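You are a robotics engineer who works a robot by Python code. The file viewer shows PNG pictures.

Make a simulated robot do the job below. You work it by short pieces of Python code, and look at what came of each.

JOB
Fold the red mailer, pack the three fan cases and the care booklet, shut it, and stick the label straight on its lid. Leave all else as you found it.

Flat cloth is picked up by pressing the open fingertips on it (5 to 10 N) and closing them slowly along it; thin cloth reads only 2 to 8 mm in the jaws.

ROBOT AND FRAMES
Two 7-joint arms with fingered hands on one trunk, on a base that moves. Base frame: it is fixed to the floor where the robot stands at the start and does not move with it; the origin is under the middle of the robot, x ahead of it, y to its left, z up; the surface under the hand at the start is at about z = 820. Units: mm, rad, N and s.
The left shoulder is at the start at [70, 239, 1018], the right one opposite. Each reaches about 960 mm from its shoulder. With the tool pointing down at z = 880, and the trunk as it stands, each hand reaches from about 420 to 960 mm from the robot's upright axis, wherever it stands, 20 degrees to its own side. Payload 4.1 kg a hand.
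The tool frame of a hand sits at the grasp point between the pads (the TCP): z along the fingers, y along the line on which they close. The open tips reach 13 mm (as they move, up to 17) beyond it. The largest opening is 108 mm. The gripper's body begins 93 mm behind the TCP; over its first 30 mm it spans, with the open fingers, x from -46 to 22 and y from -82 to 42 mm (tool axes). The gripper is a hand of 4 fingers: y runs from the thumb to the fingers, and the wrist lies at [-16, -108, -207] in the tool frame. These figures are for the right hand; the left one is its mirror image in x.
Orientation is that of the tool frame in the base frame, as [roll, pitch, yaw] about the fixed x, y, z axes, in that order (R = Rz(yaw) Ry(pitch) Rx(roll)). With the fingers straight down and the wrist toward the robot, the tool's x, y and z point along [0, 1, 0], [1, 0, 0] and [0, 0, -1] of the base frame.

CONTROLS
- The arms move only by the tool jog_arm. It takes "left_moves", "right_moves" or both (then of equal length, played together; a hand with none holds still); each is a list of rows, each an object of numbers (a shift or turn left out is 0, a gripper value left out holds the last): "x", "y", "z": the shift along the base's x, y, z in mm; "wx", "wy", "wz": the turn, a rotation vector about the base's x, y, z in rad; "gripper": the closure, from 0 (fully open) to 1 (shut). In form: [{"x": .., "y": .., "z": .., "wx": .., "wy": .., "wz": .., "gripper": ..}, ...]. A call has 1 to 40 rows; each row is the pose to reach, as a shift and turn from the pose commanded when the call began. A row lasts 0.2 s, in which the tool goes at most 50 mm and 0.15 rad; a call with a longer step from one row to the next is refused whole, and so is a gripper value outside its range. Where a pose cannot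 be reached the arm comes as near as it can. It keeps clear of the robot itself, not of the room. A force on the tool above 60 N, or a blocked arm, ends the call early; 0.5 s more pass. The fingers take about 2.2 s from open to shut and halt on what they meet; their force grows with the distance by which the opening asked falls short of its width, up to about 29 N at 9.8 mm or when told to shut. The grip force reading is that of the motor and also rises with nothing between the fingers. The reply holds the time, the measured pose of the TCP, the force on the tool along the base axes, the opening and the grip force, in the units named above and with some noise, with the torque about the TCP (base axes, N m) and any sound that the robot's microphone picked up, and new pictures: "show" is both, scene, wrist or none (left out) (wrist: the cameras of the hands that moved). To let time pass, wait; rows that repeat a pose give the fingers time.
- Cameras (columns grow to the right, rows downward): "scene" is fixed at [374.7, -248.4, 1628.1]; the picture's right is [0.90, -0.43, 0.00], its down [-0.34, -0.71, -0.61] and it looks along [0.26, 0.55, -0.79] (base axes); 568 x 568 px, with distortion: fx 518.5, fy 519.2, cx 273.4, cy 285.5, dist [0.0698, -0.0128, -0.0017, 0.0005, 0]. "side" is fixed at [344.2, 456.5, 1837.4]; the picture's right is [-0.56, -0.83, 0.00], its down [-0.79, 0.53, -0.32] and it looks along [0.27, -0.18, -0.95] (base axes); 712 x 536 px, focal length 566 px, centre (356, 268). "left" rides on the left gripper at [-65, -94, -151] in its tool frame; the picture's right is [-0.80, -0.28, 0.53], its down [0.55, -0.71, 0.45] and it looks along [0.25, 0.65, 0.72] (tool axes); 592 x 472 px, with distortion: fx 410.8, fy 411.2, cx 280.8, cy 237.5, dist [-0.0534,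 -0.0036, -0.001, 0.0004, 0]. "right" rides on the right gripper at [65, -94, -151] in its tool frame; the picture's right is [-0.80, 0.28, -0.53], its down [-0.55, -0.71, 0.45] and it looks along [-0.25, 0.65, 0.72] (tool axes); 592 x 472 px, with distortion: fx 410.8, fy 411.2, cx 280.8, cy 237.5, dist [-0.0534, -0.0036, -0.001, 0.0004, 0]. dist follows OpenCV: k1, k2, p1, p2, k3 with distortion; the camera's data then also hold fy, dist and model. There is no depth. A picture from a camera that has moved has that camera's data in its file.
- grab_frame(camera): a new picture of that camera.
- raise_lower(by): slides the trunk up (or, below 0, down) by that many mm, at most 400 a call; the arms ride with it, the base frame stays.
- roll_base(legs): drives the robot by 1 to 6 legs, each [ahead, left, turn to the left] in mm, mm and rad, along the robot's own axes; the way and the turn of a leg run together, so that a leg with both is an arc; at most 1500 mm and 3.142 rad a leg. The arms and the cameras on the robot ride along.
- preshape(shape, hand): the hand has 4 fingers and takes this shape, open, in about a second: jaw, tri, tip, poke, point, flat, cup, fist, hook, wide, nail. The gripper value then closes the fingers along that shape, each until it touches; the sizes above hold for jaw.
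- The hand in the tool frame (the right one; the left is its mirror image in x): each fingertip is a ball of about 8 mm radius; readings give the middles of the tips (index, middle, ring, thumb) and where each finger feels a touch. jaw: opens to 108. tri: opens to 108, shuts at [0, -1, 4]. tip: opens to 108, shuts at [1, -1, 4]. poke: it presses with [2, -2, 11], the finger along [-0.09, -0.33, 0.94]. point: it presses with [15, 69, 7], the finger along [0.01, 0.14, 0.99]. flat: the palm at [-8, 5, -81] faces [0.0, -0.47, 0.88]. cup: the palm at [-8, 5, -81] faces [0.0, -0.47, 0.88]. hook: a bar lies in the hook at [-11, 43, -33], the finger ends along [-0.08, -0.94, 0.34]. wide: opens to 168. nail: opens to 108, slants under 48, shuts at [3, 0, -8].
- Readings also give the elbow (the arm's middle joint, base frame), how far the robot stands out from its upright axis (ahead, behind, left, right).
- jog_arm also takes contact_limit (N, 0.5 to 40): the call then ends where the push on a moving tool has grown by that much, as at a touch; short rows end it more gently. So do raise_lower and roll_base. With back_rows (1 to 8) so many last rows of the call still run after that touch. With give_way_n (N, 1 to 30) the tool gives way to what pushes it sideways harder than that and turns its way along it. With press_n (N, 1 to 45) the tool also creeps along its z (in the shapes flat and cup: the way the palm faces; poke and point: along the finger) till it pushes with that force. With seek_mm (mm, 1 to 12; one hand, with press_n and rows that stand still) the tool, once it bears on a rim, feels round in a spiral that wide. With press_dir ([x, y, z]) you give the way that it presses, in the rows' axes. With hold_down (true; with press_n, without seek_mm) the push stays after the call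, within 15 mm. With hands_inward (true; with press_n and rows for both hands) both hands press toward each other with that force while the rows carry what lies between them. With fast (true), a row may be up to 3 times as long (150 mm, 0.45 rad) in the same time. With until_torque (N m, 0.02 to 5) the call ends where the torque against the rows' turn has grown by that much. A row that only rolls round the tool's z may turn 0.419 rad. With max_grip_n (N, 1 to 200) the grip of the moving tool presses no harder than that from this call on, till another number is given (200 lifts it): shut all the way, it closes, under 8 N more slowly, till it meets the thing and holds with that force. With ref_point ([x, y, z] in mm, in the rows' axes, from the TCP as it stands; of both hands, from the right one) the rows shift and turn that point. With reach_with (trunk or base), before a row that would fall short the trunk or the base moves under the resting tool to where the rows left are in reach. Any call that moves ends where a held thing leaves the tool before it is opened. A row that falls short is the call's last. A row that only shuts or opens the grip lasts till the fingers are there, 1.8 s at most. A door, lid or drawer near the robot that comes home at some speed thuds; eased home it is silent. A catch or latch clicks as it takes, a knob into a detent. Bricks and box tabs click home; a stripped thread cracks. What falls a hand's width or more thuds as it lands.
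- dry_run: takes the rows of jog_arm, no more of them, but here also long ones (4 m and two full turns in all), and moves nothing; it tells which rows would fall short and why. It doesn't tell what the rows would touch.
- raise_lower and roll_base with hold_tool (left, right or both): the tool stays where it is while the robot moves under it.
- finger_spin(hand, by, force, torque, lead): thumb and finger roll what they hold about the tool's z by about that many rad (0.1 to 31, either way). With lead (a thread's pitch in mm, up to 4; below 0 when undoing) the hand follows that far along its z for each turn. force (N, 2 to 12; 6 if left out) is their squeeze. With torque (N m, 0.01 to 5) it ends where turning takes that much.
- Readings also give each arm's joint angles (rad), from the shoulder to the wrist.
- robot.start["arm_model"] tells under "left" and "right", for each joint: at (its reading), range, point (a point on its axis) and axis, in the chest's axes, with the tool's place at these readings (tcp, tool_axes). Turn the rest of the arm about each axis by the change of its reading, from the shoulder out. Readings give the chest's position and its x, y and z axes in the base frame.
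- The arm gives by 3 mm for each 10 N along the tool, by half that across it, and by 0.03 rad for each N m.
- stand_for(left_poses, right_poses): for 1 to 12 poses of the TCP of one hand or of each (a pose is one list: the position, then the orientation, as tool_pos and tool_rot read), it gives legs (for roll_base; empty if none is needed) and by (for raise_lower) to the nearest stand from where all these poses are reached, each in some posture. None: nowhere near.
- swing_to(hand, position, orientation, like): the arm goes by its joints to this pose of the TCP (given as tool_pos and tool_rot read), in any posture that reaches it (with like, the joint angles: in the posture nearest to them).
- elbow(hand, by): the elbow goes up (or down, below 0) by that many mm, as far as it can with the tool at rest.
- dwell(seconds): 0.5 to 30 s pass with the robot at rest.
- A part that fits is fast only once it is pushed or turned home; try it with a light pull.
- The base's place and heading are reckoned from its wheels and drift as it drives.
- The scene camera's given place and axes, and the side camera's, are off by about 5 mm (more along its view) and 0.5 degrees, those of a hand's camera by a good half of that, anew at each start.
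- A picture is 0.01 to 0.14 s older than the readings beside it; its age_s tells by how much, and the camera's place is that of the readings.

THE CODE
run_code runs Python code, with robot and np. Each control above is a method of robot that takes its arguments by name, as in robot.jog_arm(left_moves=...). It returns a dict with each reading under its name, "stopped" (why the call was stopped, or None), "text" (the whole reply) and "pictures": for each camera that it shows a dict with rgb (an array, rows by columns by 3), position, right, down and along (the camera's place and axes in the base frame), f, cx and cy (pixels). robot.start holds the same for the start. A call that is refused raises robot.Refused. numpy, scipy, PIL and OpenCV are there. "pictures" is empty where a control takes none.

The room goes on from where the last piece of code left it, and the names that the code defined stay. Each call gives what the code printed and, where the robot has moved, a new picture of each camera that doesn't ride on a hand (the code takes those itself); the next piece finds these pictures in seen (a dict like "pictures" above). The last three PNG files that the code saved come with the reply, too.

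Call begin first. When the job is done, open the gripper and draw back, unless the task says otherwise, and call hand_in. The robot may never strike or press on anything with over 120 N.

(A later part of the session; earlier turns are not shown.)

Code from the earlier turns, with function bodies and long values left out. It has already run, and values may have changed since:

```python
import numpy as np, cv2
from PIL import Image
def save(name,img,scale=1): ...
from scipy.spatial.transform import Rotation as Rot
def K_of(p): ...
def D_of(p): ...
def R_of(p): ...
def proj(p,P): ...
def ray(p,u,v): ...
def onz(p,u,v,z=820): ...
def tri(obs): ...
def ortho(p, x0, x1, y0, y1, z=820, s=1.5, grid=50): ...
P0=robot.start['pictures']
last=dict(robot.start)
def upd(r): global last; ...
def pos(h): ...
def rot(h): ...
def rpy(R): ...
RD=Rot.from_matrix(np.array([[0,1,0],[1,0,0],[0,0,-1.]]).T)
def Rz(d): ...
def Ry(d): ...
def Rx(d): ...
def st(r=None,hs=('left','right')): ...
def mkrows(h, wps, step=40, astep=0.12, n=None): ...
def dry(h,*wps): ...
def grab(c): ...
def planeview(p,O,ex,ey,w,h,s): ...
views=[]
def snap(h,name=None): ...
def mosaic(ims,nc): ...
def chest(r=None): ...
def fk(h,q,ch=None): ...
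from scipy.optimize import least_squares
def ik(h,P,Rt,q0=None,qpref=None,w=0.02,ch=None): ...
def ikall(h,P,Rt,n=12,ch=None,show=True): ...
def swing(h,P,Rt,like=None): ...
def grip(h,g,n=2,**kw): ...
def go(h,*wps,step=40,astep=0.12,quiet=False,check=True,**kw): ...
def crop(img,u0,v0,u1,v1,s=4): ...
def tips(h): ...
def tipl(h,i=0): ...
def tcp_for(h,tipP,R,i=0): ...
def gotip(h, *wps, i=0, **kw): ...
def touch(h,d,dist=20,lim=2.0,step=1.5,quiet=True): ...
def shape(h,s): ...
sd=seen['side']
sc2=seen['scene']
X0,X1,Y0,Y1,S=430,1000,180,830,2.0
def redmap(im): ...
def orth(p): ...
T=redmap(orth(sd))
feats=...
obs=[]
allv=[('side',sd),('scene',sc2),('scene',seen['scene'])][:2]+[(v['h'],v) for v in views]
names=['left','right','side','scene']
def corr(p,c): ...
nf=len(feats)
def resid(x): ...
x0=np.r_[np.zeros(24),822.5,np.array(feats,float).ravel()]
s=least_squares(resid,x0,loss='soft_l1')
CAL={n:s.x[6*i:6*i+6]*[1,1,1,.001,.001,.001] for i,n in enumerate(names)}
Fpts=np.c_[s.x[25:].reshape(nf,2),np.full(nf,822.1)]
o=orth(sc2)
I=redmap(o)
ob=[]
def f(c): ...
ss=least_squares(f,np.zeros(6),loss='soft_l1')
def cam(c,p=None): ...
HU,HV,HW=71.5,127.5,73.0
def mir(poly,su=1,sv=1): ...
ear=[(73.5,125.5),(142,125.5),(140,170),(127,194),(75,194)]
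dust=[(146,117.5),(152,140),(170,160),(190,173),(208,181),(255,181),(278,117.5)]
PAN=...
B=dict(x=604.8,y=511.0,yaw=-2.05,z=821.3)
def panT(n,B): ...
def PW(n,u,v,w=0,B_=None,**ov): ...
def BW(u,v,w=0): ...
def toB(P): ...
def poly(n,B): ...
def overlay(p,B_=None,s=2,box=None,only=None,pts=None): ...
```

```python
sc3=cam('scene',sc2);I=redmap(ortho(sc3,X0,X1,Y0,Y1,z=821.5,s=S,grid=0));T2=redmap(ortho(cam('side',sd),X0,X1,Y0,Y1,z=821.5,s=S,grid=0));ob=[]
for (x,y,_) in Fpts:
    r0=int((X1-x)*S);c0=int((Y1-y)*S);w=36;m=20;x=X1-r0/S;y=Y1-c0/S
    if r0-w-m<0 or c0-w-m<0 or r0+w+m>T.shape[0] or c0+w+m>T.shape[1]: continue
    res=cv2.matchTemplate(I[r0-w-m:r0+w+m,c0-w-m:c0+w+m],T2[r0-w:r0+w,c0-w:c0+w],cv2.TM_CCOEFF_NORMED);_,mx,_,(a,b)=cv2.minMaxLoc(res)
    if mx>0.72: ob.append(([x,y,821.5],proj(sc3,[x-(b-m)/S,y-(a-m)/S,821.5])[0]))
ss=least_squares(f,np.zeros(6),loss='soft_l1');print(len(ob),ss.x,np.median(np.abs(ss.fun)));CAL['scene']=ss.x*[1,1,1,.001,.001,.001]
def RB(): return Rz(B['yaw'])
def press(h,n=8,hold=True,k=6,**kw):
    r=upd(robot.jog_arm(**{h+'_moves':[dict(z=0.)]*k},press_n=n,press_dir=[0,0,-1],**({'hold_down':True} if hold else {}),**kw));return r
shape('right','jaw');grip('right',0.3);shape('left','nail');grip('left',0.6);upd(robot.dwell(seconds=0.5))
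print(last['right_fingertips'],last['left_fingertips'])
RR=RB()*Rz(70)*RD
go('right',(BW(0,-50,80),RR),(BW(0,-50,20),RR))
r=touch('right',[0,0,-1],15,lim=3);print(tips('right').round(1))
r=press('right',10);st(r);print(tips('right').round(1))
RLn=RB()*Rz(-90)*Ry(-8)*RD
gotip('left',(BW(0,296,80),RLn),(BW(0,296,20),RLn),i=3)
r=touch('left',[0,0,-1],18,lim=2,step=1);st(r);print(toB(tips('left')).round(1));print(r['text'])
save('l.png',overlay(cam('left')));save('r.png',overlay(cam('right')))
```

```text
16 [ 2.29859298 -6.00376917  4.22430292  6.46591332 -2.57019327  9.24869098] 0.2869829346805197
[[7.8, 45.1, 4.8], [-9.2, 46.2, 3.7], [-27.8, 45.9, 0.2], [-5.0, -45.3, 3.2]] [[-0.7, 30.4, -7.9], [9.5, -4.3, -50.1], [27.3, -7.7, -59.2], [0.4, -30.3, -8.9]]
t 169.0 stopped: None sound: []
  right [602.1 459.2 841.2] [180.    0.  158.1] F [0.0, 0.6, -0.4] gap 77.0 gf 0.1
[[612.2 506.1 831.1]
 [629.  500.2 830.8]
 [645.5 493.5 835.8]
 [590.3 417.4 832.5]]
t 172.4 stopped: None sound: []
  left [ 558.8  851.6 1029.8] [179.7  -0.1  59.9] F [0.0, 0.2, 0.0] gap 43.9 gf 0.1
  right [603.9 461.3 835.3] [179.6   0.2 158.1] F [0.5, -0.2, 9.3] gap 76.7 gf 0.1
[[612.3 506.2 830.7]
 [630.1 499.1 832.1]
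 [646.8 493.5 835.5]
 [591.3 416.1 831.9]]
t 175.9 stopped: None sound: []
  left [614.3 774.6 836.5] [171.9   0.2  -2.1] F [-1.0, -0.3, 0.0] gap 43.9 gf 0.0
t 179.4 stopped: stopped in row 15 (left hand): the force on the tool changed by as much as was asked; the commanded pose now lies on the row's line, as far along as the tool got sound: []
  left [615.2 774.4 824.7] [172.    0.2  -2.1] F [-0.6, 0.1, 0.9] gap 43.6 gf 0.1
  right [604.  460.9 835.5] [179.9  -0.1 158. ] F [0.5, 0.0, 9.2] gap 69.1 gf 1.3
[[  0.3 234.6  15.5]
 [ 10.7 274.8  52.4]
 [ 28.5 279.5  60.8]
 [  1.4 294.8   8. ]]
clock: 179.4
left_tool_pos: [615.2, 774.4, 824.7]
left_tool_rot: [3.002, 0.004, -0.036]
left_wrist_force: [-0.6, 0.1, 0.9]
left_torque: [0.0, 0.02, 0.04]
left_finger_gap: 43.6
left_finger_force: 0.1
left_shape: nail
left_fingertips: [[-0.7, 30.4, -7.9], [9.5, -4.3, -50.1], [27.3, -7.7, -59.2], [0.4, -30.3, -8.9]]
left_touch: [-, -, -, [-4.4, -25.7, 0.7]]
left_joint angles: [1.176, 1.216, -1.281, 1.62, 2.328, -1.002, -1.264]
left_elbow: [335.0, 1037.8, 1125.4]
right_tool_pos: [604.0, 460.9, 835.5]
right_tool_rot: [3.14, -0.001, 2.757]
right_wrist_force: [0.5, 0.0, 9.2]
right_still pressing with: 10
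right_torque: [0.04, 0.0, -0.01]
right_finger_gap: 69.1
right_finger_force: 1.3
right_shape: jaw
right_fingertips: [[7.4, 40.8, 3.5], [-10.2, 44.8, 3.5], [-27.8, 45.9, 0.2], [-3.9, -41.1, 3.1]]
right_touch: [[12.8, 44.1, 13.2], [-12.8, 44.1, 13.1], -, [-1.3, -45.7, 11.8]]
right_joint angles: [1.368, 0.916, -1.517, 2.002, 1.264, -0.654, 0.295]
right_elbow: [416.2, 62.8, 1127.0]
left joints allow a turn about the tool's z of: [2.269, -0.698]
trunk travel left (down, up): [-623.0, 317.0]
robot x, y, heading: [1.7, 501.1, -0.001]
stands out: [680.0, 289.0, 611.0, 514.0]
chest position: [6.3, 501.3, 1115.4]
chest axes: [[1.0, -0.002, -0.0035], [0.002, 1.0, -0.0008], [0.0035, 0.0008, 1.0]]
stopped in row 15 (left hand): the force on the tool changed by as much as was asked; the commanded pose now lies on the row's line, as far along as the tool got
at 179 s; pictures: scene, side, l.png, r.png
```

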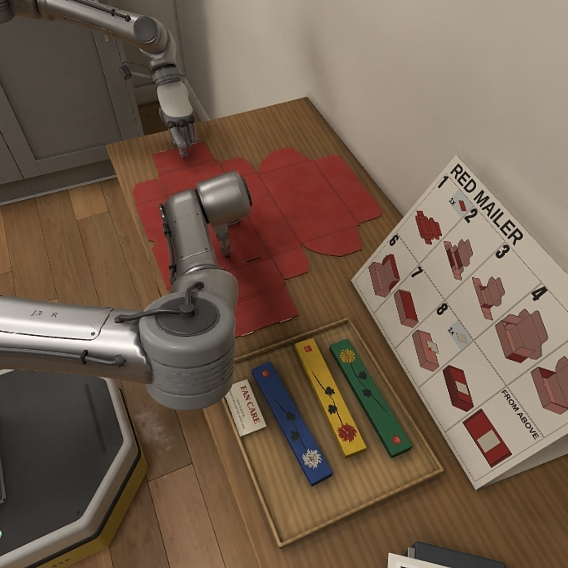

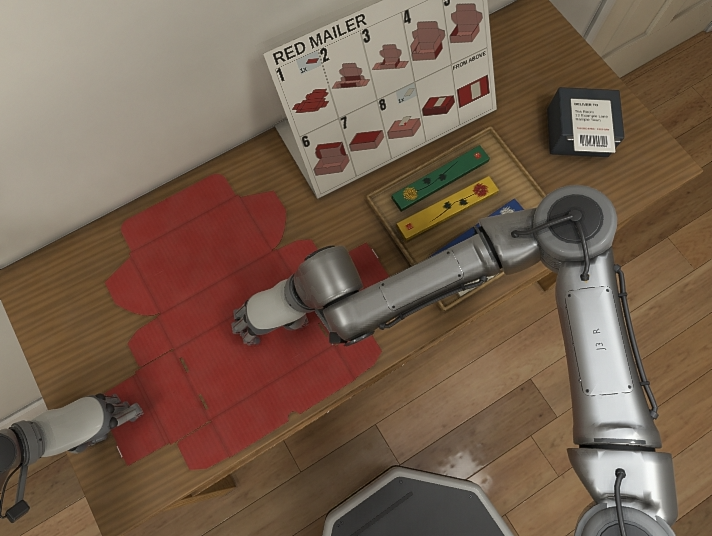

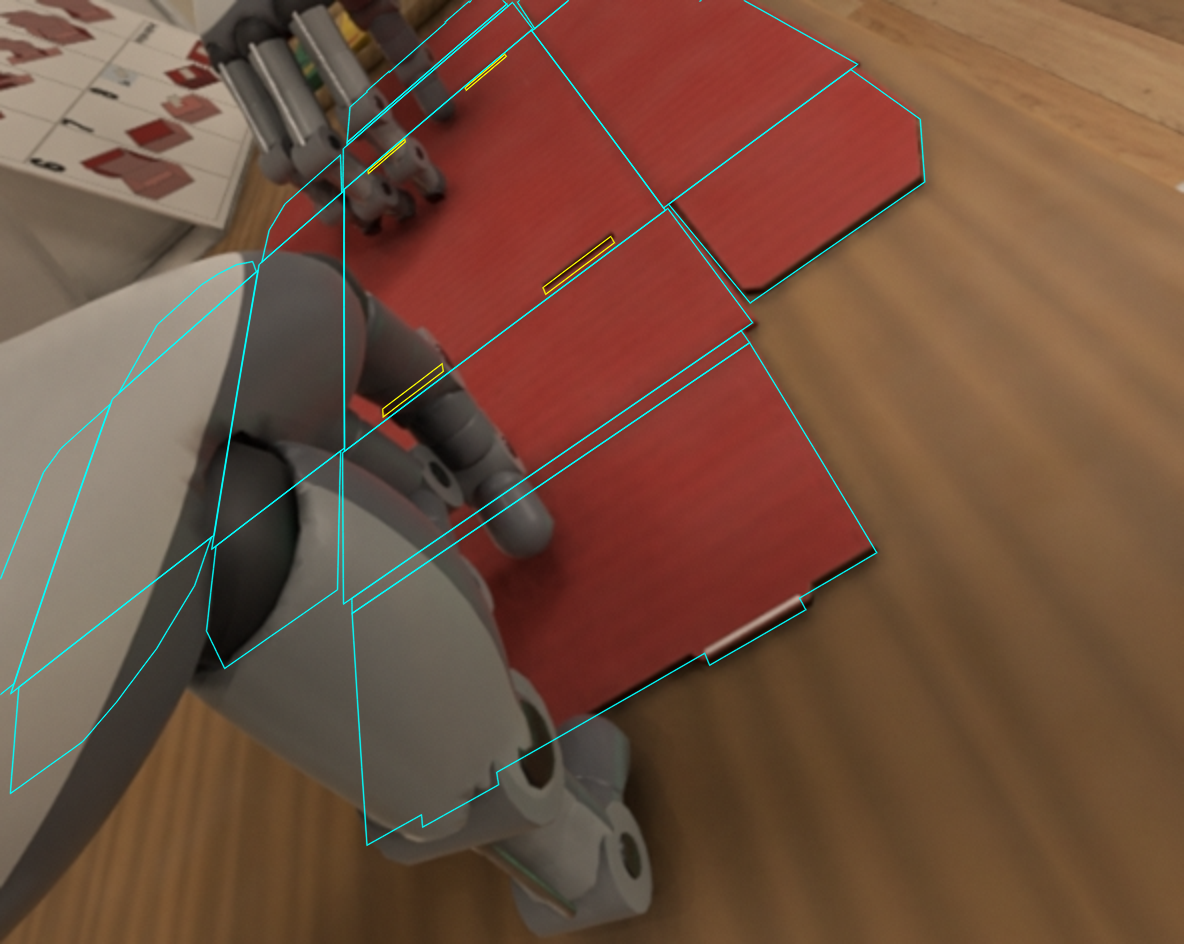

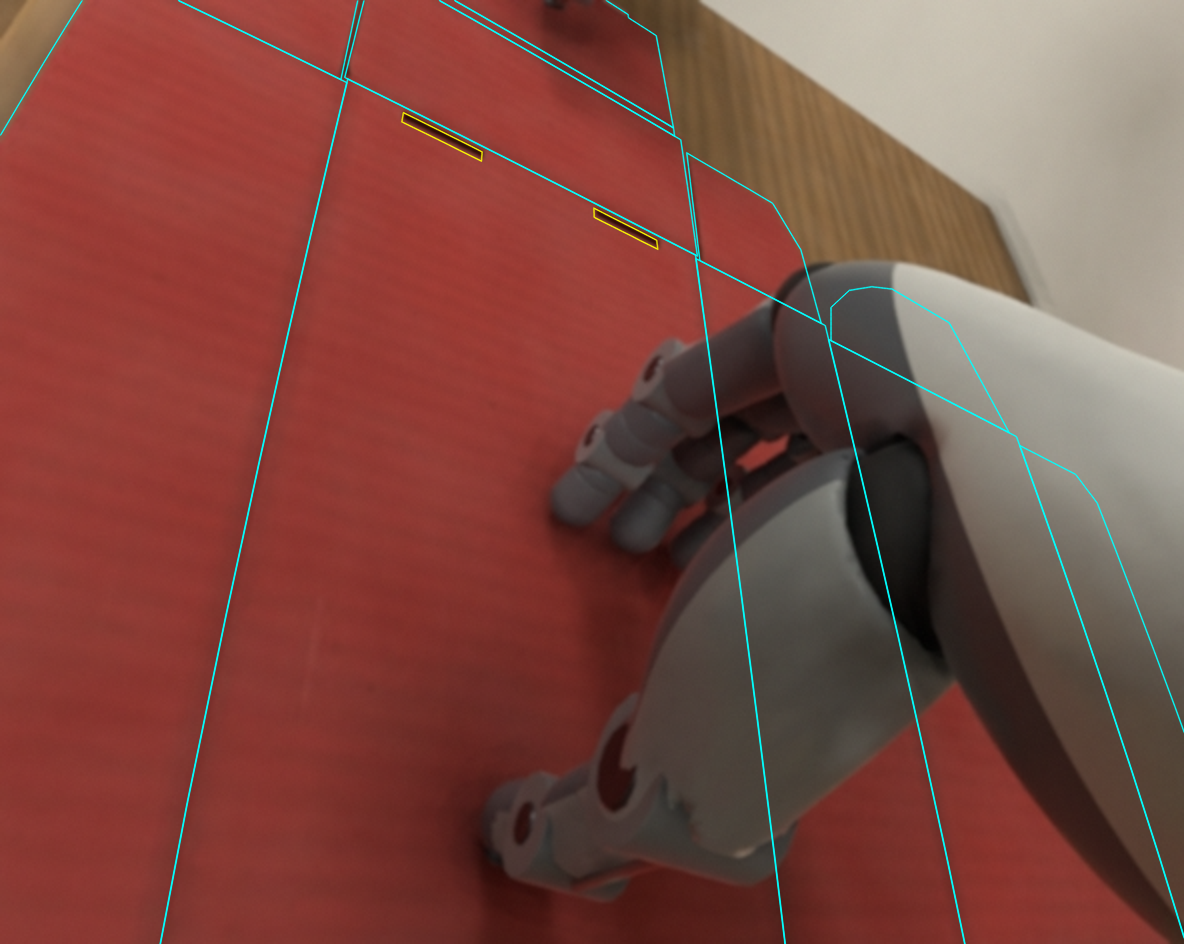

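```python
def rel(h,d,n=1,rep=0,**kw):
    d=np.array(d,float)
    rows=[dict(zip('xyz',map(float,d*(k+1)/n))) for k in range(n)];rows+=[rows[-1]]*rep
    return upd(robot.jog_arm(**{h+'_moves':rows},**kw))
def tinfo(h,i=0):
    F=RB().inv().apply(last[h+'_wrist_force'])
    print(h,'tip',toB(tips(h)[i]).round(1),'F',F.round(1),'touch',last.get(h+'_touch') if (h+'_touch') in last['text'] else None,last['stopped'] or '', [l for l in last['text'].split('\n') if 'sound' in l or 'hear' in l])
for k in range(6):
    rel('left',RB().apply([0,-2.5,0]),n=2,rep=2,press_n=2,press_dir=[0,0,-1]);tinfo('left',3)
save('l.png',overlay(cam('left')))
```

```text
left tip [  1.5 292.7   7.7] F [0.1 1.  2.4] touch [None, None, None, [-4.3, -27.2, 1.4]]  []
left tip [  0.2 291.2   7.8] F [-0.3  0.8  2.1] touch [None, None, None, [-3.6, -26.7, 0.8]]  []
left tip [  0.5 286.6   8.7] F [-0.1  0.2  1.6] touch [None, None, None, [-3.3, -26.6, 1.0]]  []
left tip [  1.6 286.9   8.2] F [-0.2  0.9  3.1] touch [None, None, None, [-1.2, -27.1, 0.9]]  []
left tip [  2.1 286.3   8.2] F [-1.5  4.4  0.5] touch [None, None, None, [3.4, -27.6, 0.0]]  []
left tip [  3.5 282.3   6. ] F [0.1 5.8 1.8] touch [None, None, None, [4.5, -27.1, -1.0]]  []
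at 186 s; pictures: scene, side, l.png
```

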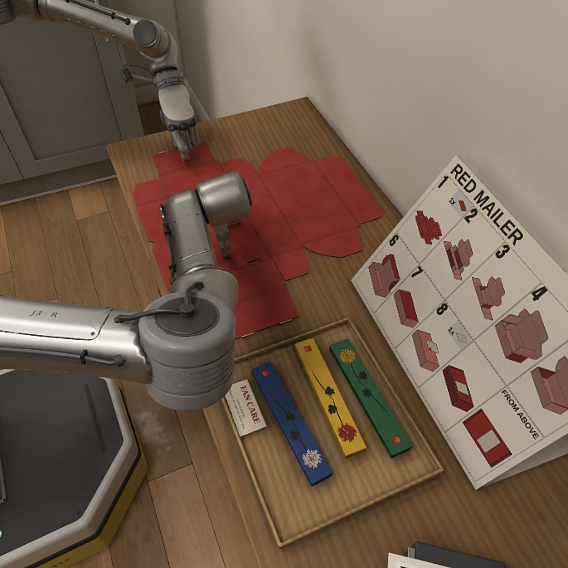

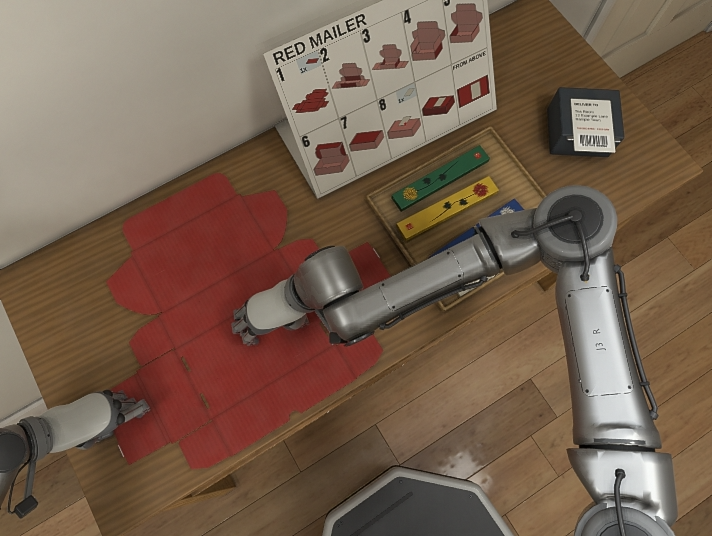

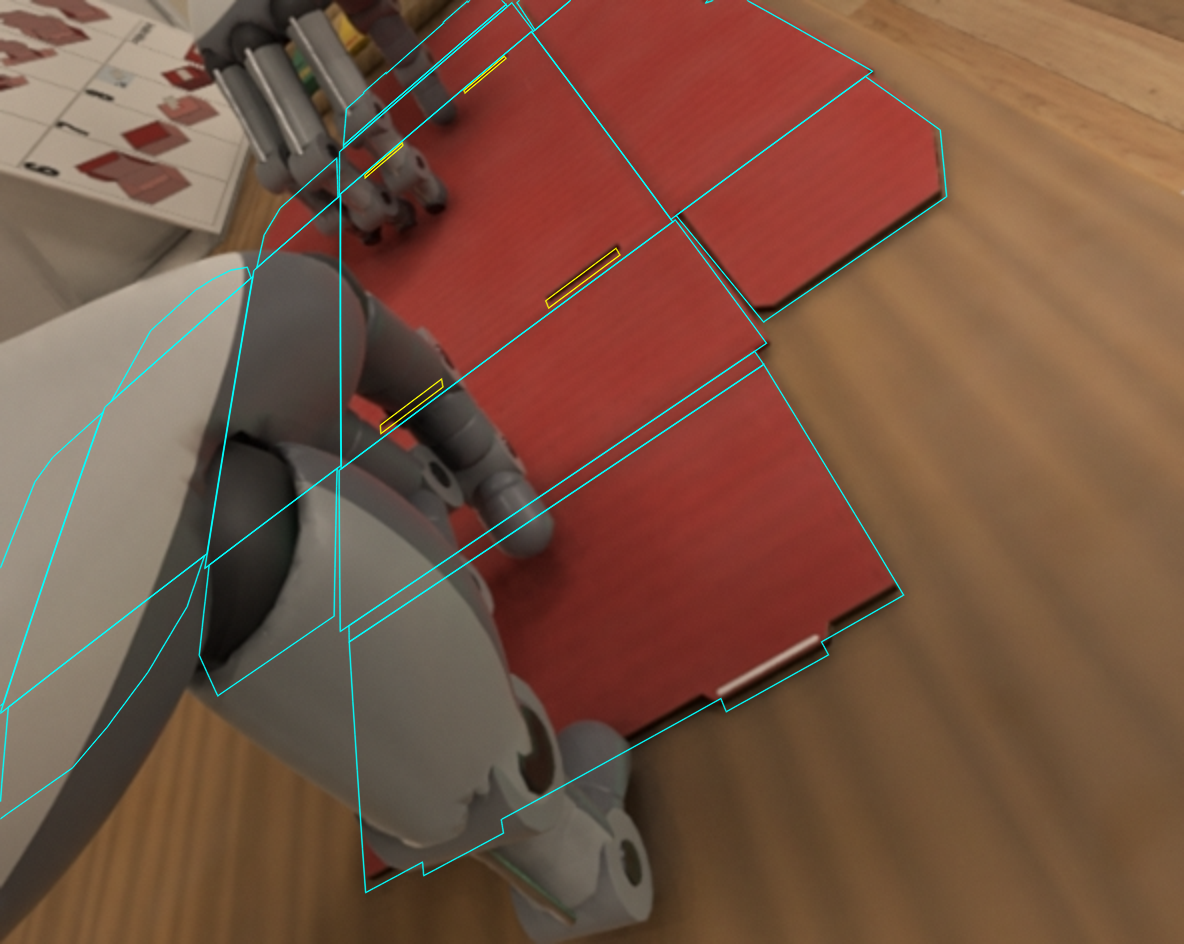

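```python
for k in range(4):
    rel('left',RB().apply([0,-0.4,4]),n=3,rep=2);tinfo('left',3)
save('l.png',overlay(cam('left')));save('r.png',overlay(cam('right')))
```

```text
left tip [  0.3 279.7  10.9] F [ 1.1  4.3 -0.1] touch [None, None, None, [5.6, -24.4, -1.5]]  []
left tip [  2.2 279.2  14.9] F [-1.8  3.8 -0.4] touch [None, None, None, [7.6, -24.5, -0.8]]  []
left tip [  2.1 279.3  19. ] F [1.3 1.4 0.4] touch [None, None, None, [7.2, -25.8, -0.3]]  []
left tip [  0.1 278.7  24.5] F [0.5 4.1 0.6] touch [None, None, None, [6.7, -25.5, -1.0]]  []
at 191 s; pictures: scene, side, l.png, r.png
```

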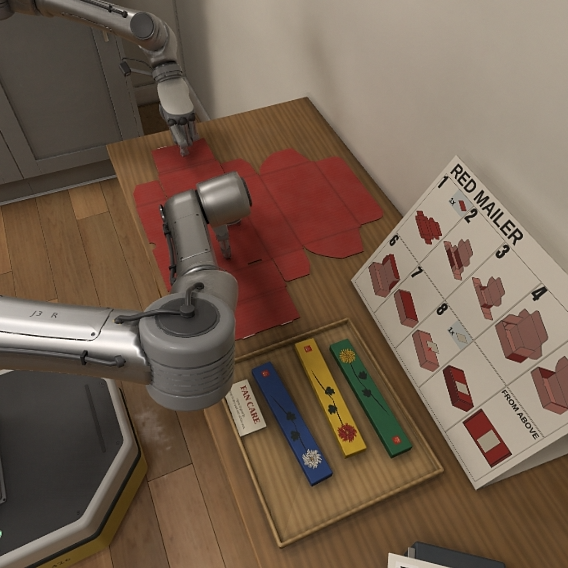

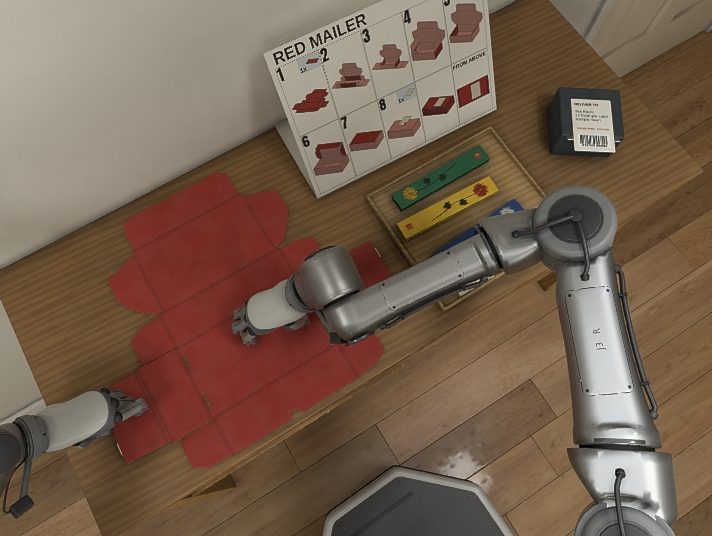

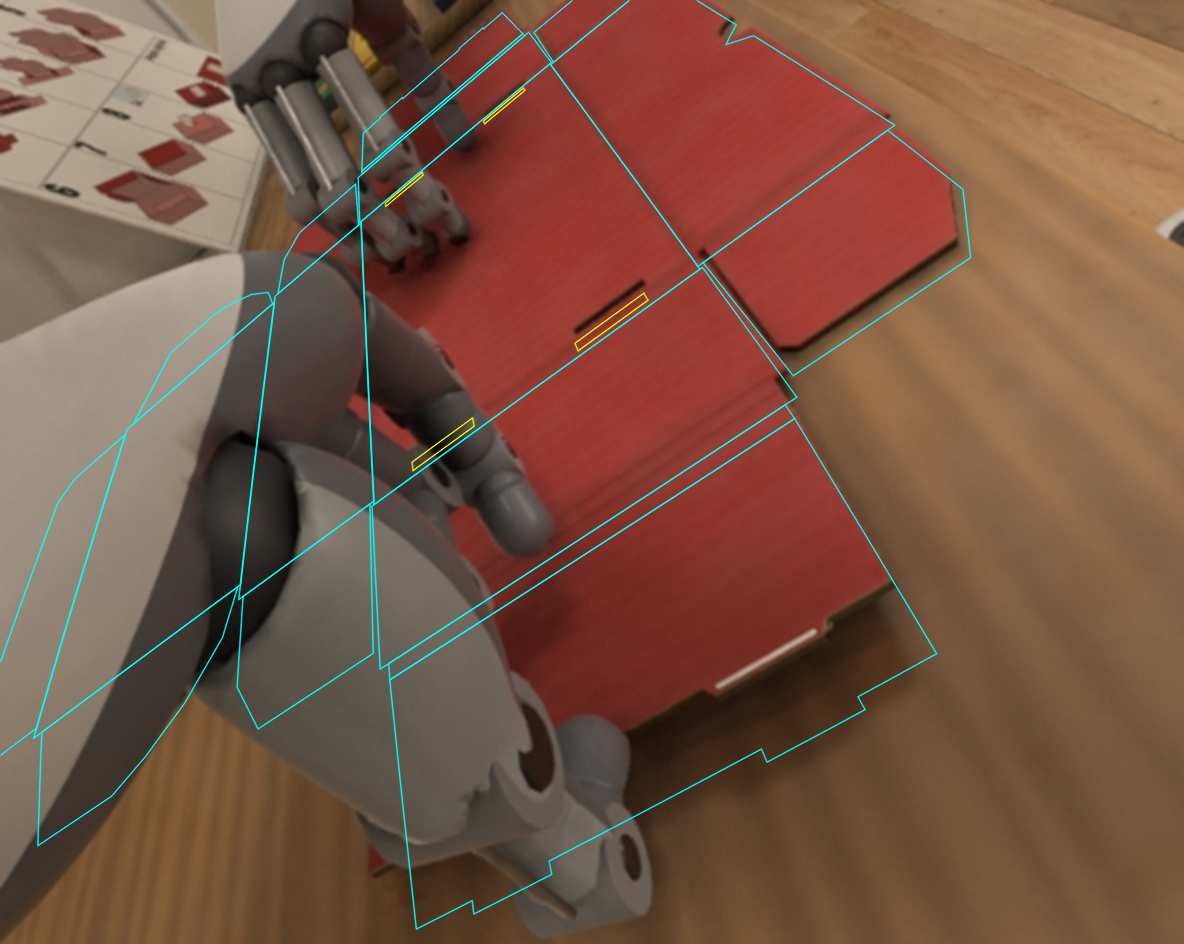

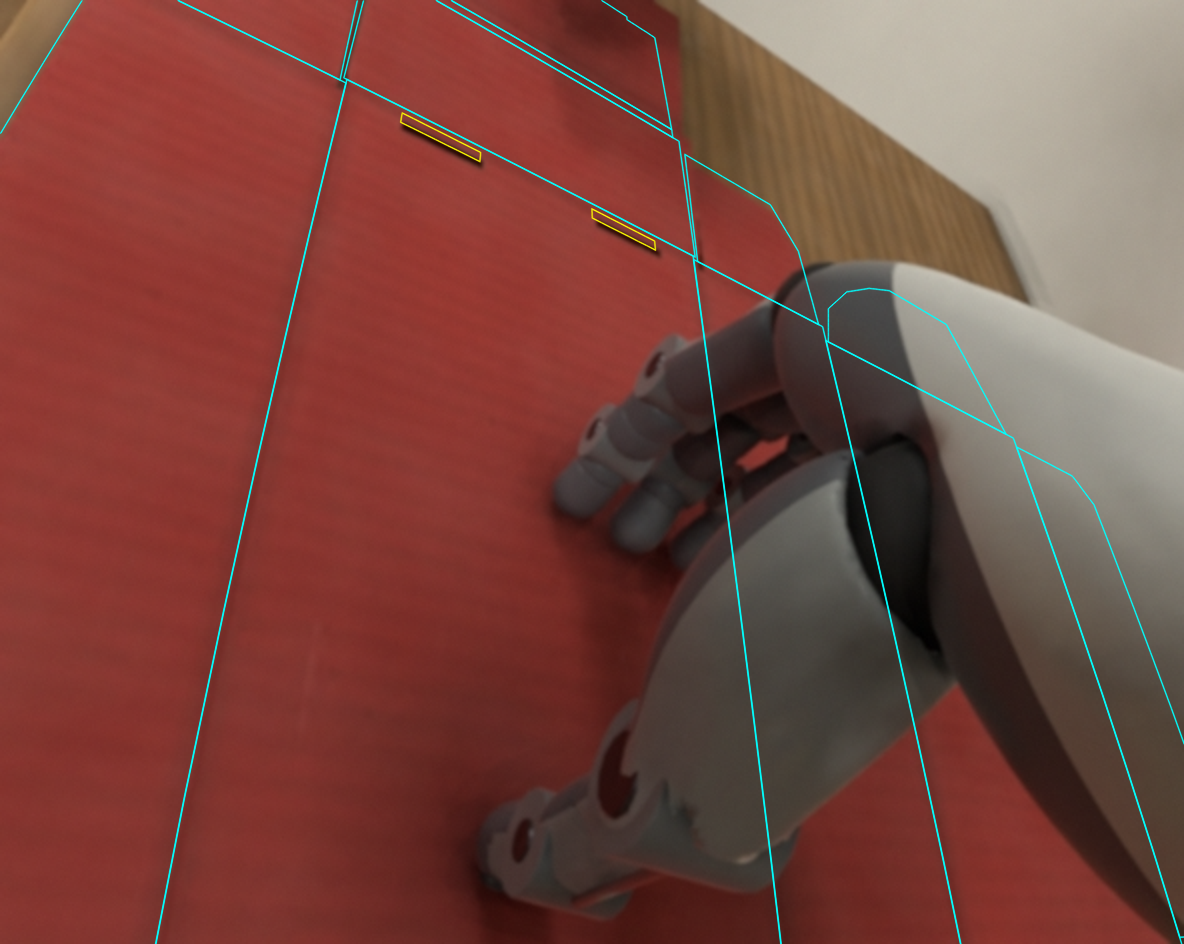

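```python
rel('left',RB().apply([0,1.5,-15]),n=8);tinfo('left',3)
rel('left',RB().apply([0,15,2]),n=3);rel('left',[0,0,100],n=3)
rel('right',[0,0,60],n=4)
go('right',([540,330,960],Rz(45)*RD));go('left',([560,720,960],Rz(-60)*RD))
def redm(im):
    f=cv2.GaussianBlur(im,(0,0),0.6).astype(np.float32)+1
    return ((f[...,0]-f[...,1])/(f[...,0]+f[...,1])-0.18)/0.3
def slotfit(ps,show=True):
    # fit x,y,yaw by darkness/non-redness of the four slots
    maps=[cv2.GaussianBlur(p['rgb'][...,0].astype(np.float32),(0,0),0.8) for p in ps]
    from scipy.ndimage import map_coordinates as mc
    uu=np.linspace(25,50,6)
    inn=np.array([[su*u,sv*122,0] for su in(1,-1) for sv in(1,-1) for u in uu])
    ends=np.array([[su*u,sv*122,0] for su in(1,-1) for sv in(1,-1) for u in(20.5,54.5)])
    ein=np.array([[su*u,sv*122,0] for su in(1,-1) for sv in(1,-1) for u in(24.5,50.5)])
    def sc(x):
        Rm=Rz(x[2]).as_matrix();t=np.array([x[0],x[1],B['z']]);tot=0
        for p,m in zip(ps,maps):
            def val(Q):
                Qw=Q@Rm.T+t;c=(Qw-p['position'])@R_of(p).T;uv=proj(p,Qw)
                v=mc(m,[uv[:,1],uv[:,0]],order=1,cval=np.nan);v[(c[:,0]**2+c[:,1]**2)>1.3*c[:,2]**2]=np.nan;return v
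            a=np.minimum(val(inn+[0,5,0]),val(inn-[0,5,0]))-val(inn)
            tot+=np.nansum(np.clip(a,-10,70))+1.5*np.nansum(np.clip(val(ends)-val(ein),-10,70))
        return -tot
    from scipy.optimize import minimize
    best=min([(sc([B['x']+dx,B['y']+dy,B['yaw']+dw]),dx,dy,dw) for dx in range(-12,13,4) for dy in range(-12,13,2) for dw in(-3,-1.5,0,1.5,3)])
    x0=np.array([B['x']+best[1],B['y']+best[2],B['yaw']+best[3]])
    r=minimize(sc,x0,method='Nelder-Mead',options=dict(initial_simplex=np.vstack([x0,x0+np.diag([2,1,0.7])]),xatol=0.05,fatol=0.5))
    B['x'],B['y'],B['yaw']=map(float,r.x);print('fit',r.x.round(2),round(-r.fun))
pl=cam('left');pr=cam('right');slotfit([pl,pr])
save('l.png',overlay(pl));save('r.png',overlay(pr))
```

```text
left tip [  0.8 280.1   9.2] F [-0.8  1.5  0.3] touch [None, None, None, [4.9, -24.6, -0.7]]  []
t 197.6 stopped: None sound: []
  right [541.8 327.6 958.6] [179.9  -0.1 134.6] F [1.0, -0.5, 1.5] gap 75.7 gf 0.0
t 199.7 stopped: None sound: []
  left [557.9 720.8 961.7] [-179.9   -0.1   29.9] F [0.2, -1.0, -0.3] gap 43.9 gf 0.0
fit [604.16 504.46  -2.07] 2934
at 200 s; pictures: scene, side, l.png, r.png
```

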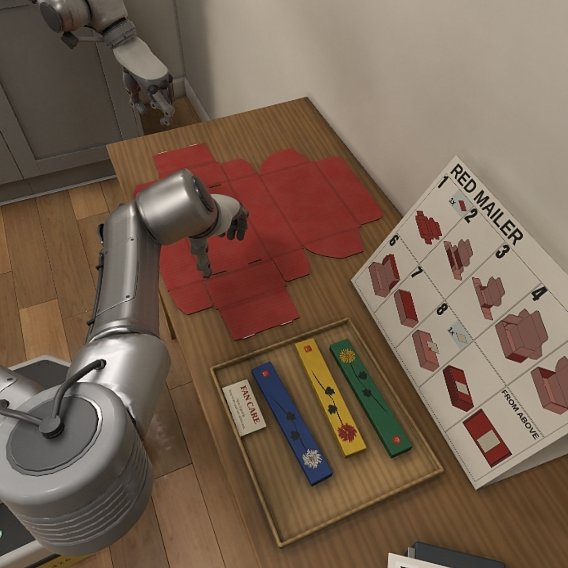

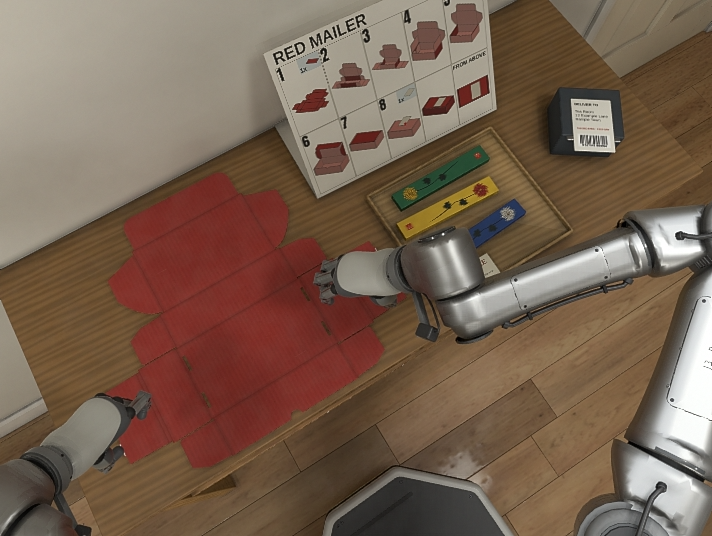

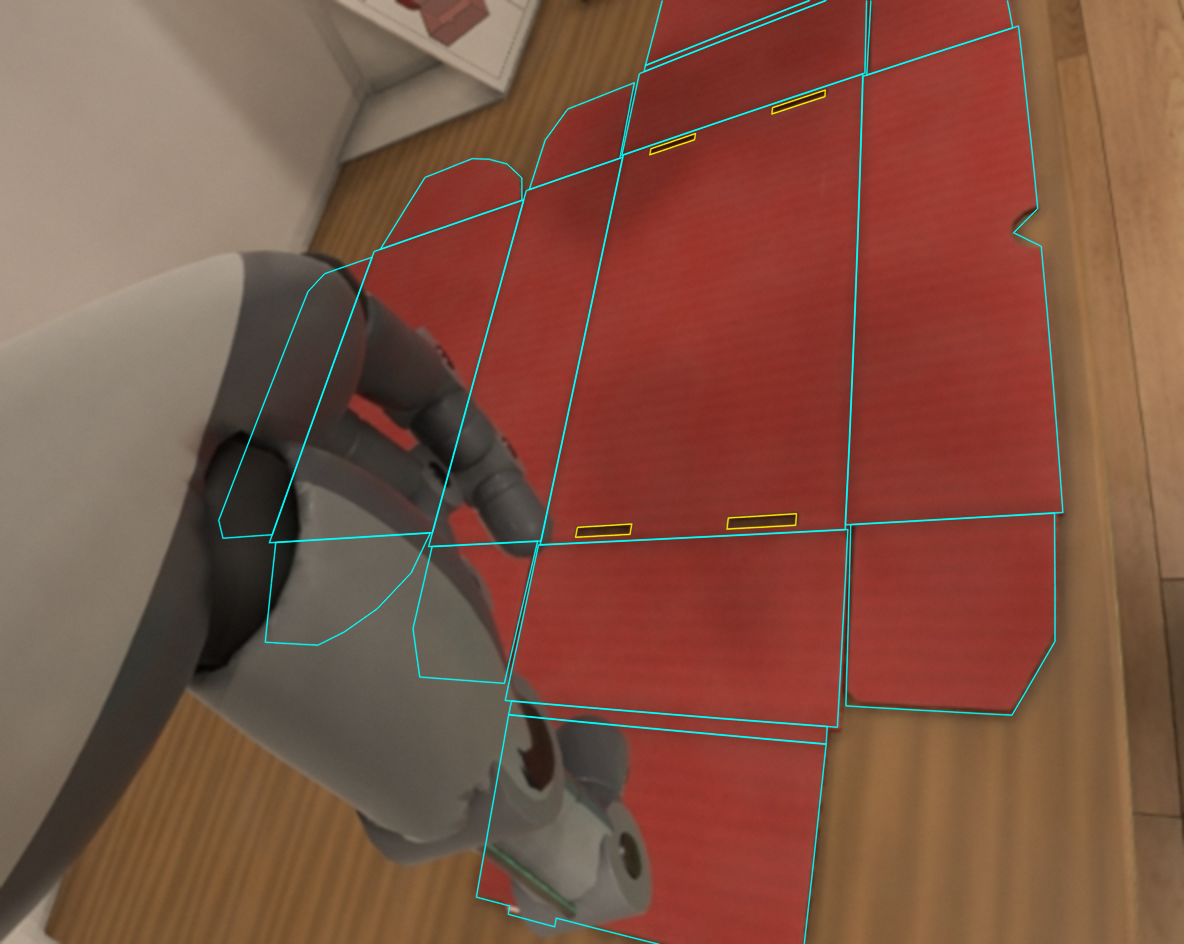

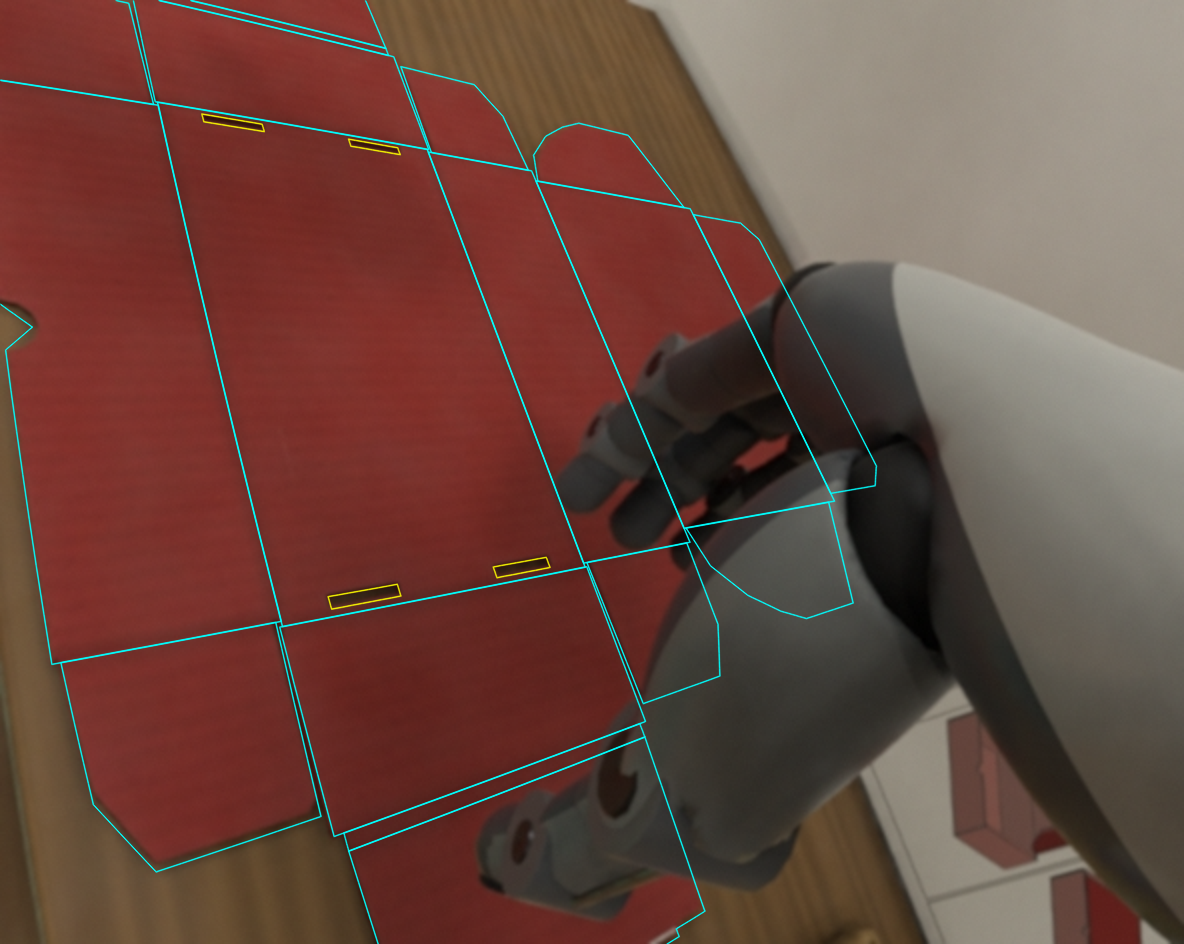

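```python
def HR(yaw=0,pitch=0,roll=0): return RB()*Rz(yaw)*Ry(pitch)*Rx(roll)*RD
def hold(h,u,v,R,n=15,w0=70):
    go(h,(BW(u,v,w0),R),(BW(u,v,21),R),quiet=True)
    touch(h,[0,0,-1],15,lim=3)
    r=press(h,n);print('hold',h,toB(tips(h)).round(0).tolist(),r[h+'_wrist_force'])
shape('left','jaw');grip('left',0.1);shape('right','nail');grip('right',0.6);upd(robot.dwell(seconds=0.5))
hold('left',20,50,HR(-85))
Rn=HR(10,-12)
gotip('right',(BW(-158,-20,80),Rn),(BW(-157,22,30),Rn),(BW(-156,22,17),Rn),i=3)
r=touch('right',[0,0,-1],12,lim=2,step=1);tinfo('right',3)
print(last['right_joint angles'])
save('r.png',overlay(cam('right')));save('l.png',overlay(cam('left')))
```

```text
hold left [[17.0, -6.0, 11.0], [36.0, -4.0, 11.0], [54.0, -4.0, 15.0], [23.0, 107.0, 10.0]] [-2.0, 1.7, 14.8]
t 216.7 stopped: None sound: []
  right [481.6 539.5 834.8] [168.1   0.   98. ] F [-0.4, -0.8, 0.1] gap 43.7 gf 0.0
right tip [-155.6   24.5    7.8] F [0.7 0.4 0.8] touch [None, None, None, [3.6, -26.7, 1.3]] stopped in row 12 (right hand): the force on the tool changed by as much as was asked; the commanded pose now lies on the row's line, as far along as the tool got []
[1.761, 0.438, -2.11, 2.377, 0.442, -1.503, 2.51]
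at 220 s; pictures: scene, side, r.png, l.png
```

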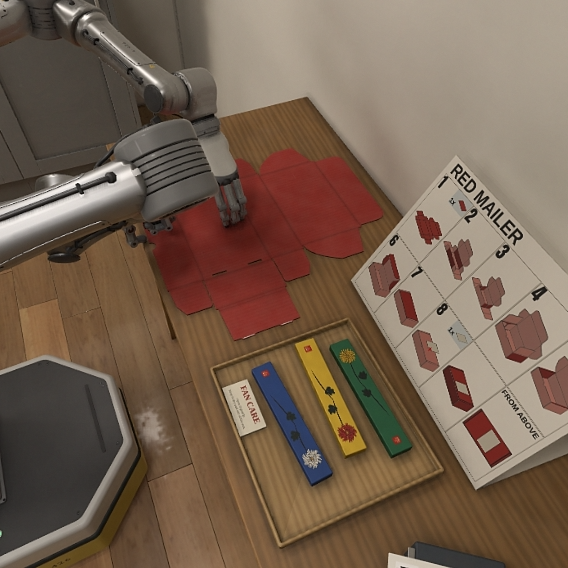

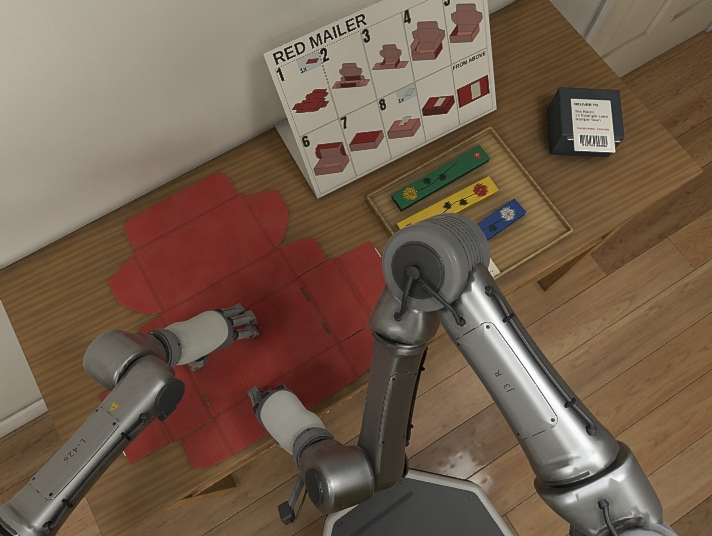

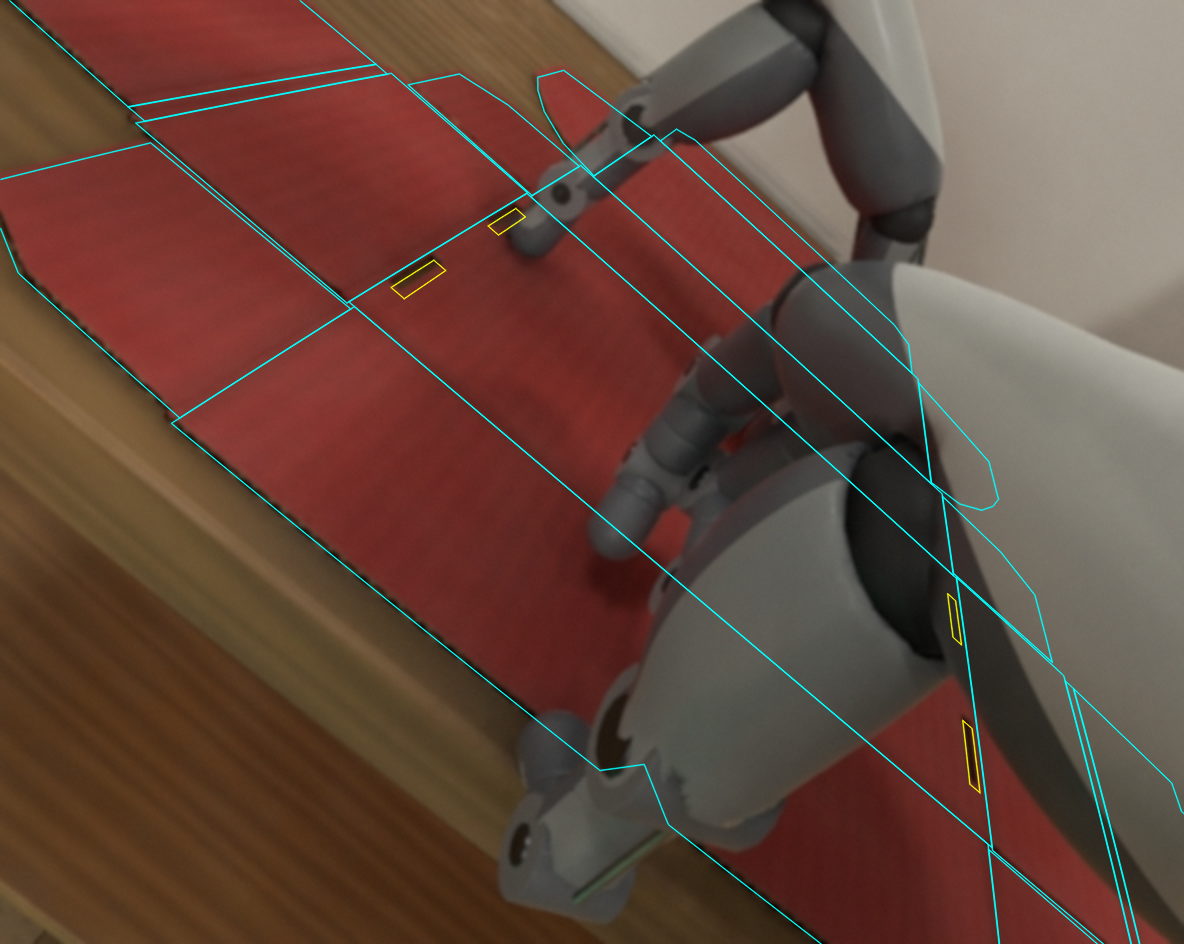

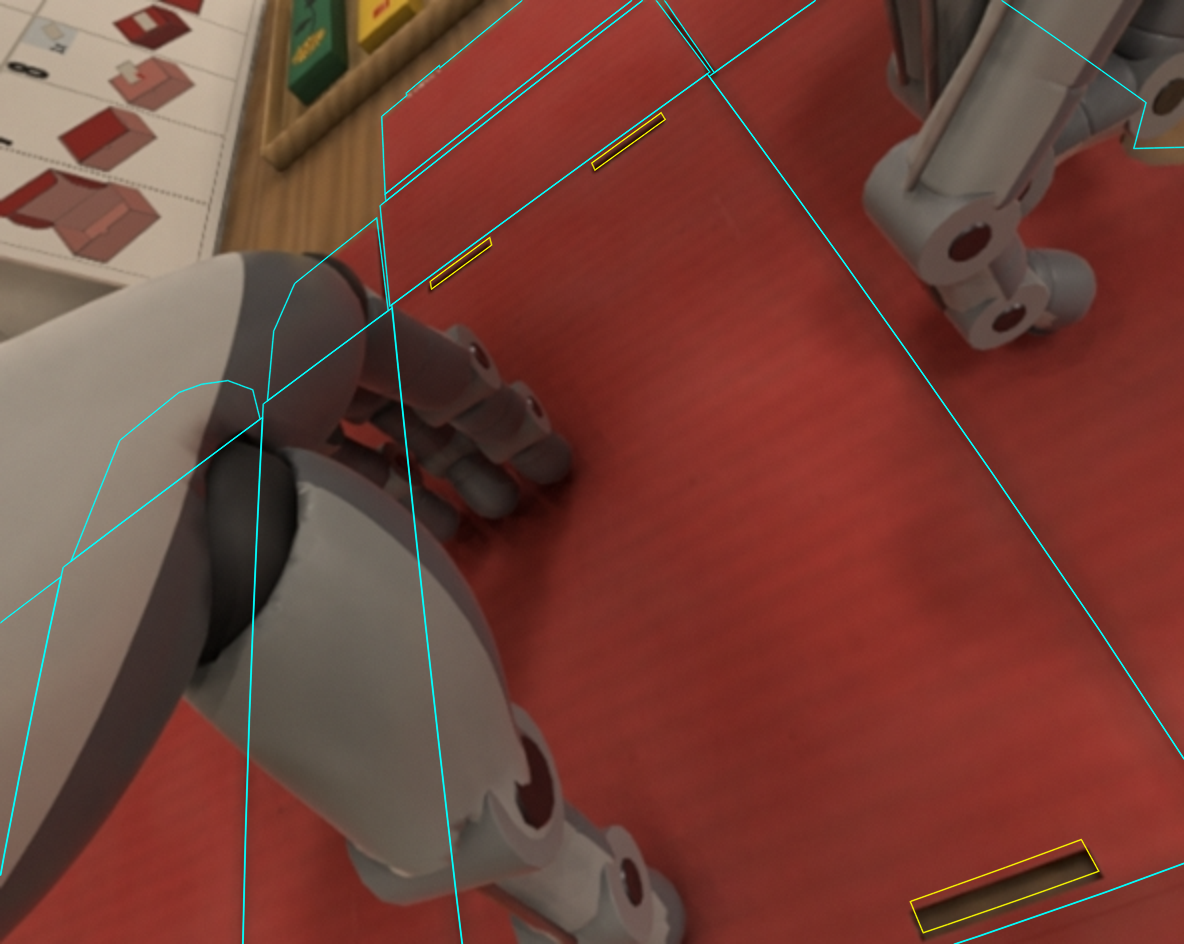

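```python
def catch(h,dirB,i=3,n=8,F=3.5,stp=2.0):
    d=RB().apply(dirB)
    for k in range(n):
        r=rel(h,d*stp,n=2,rep=2,press_n=1.5,press_dir=[0,0,-1]);fi=-np.dot(r[h+'_wrist_force'],d)
        if fi>F: break
    tinfo(h,i)
def arc(h,eB,r,a0,a1,i=3,da=12,F=3,nB=(0,0,1)):
    e=RB().apply(eB);n=RB().apply(nB);A=np.linspace(a0,a1,int(np.ceil(abs(a1-a0)/da))+1)
    pt=lambda a:r*(np.cos(np.radians(a))*e+np.sin(np.radians(a))*n)
    for s0,s1 in zip(A[:-1],A[1:]):
        k=max(3,int(np.ceil(r*np.radians(abs(s1-s0))/3)))
        rows=[dict(zip('xyz',map(float,pt(s0+(s1-s0)*(j+1)/k)-pt(s0)))) for j in range(k)]
        kw=dict(press_n=F,press_dir=[float(x) for x in -pt((s0+s1)/2)/r]) if F else {}
        upd(robot.jog_arm(**{h+'_moves':rows+[rows[-1]]*2},**kw));print(round(s1),end=' ');tinfo(h,i)
catch('right',[1,0,0])
arc('right',[-1,0,0],73,0,24)
save('r.png',overlay(cam('right'),{**B,'front':24}))
```

```text
right tip [-152.5   21.2    8.1] F [-3.7  0.5  1.2] touch [None, None, None, [-2.6, -27.3, 0.1]]  []
12 right tip [-145.3   24.7   21.9] F [ 1.  -0.5  0.4] touch None  []
24 right tip [-135.1   23.7   34.6] F [ 0.1  0.9 -0.2] touch None  []
at 227 s; pictures: scene, side, r.png
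```

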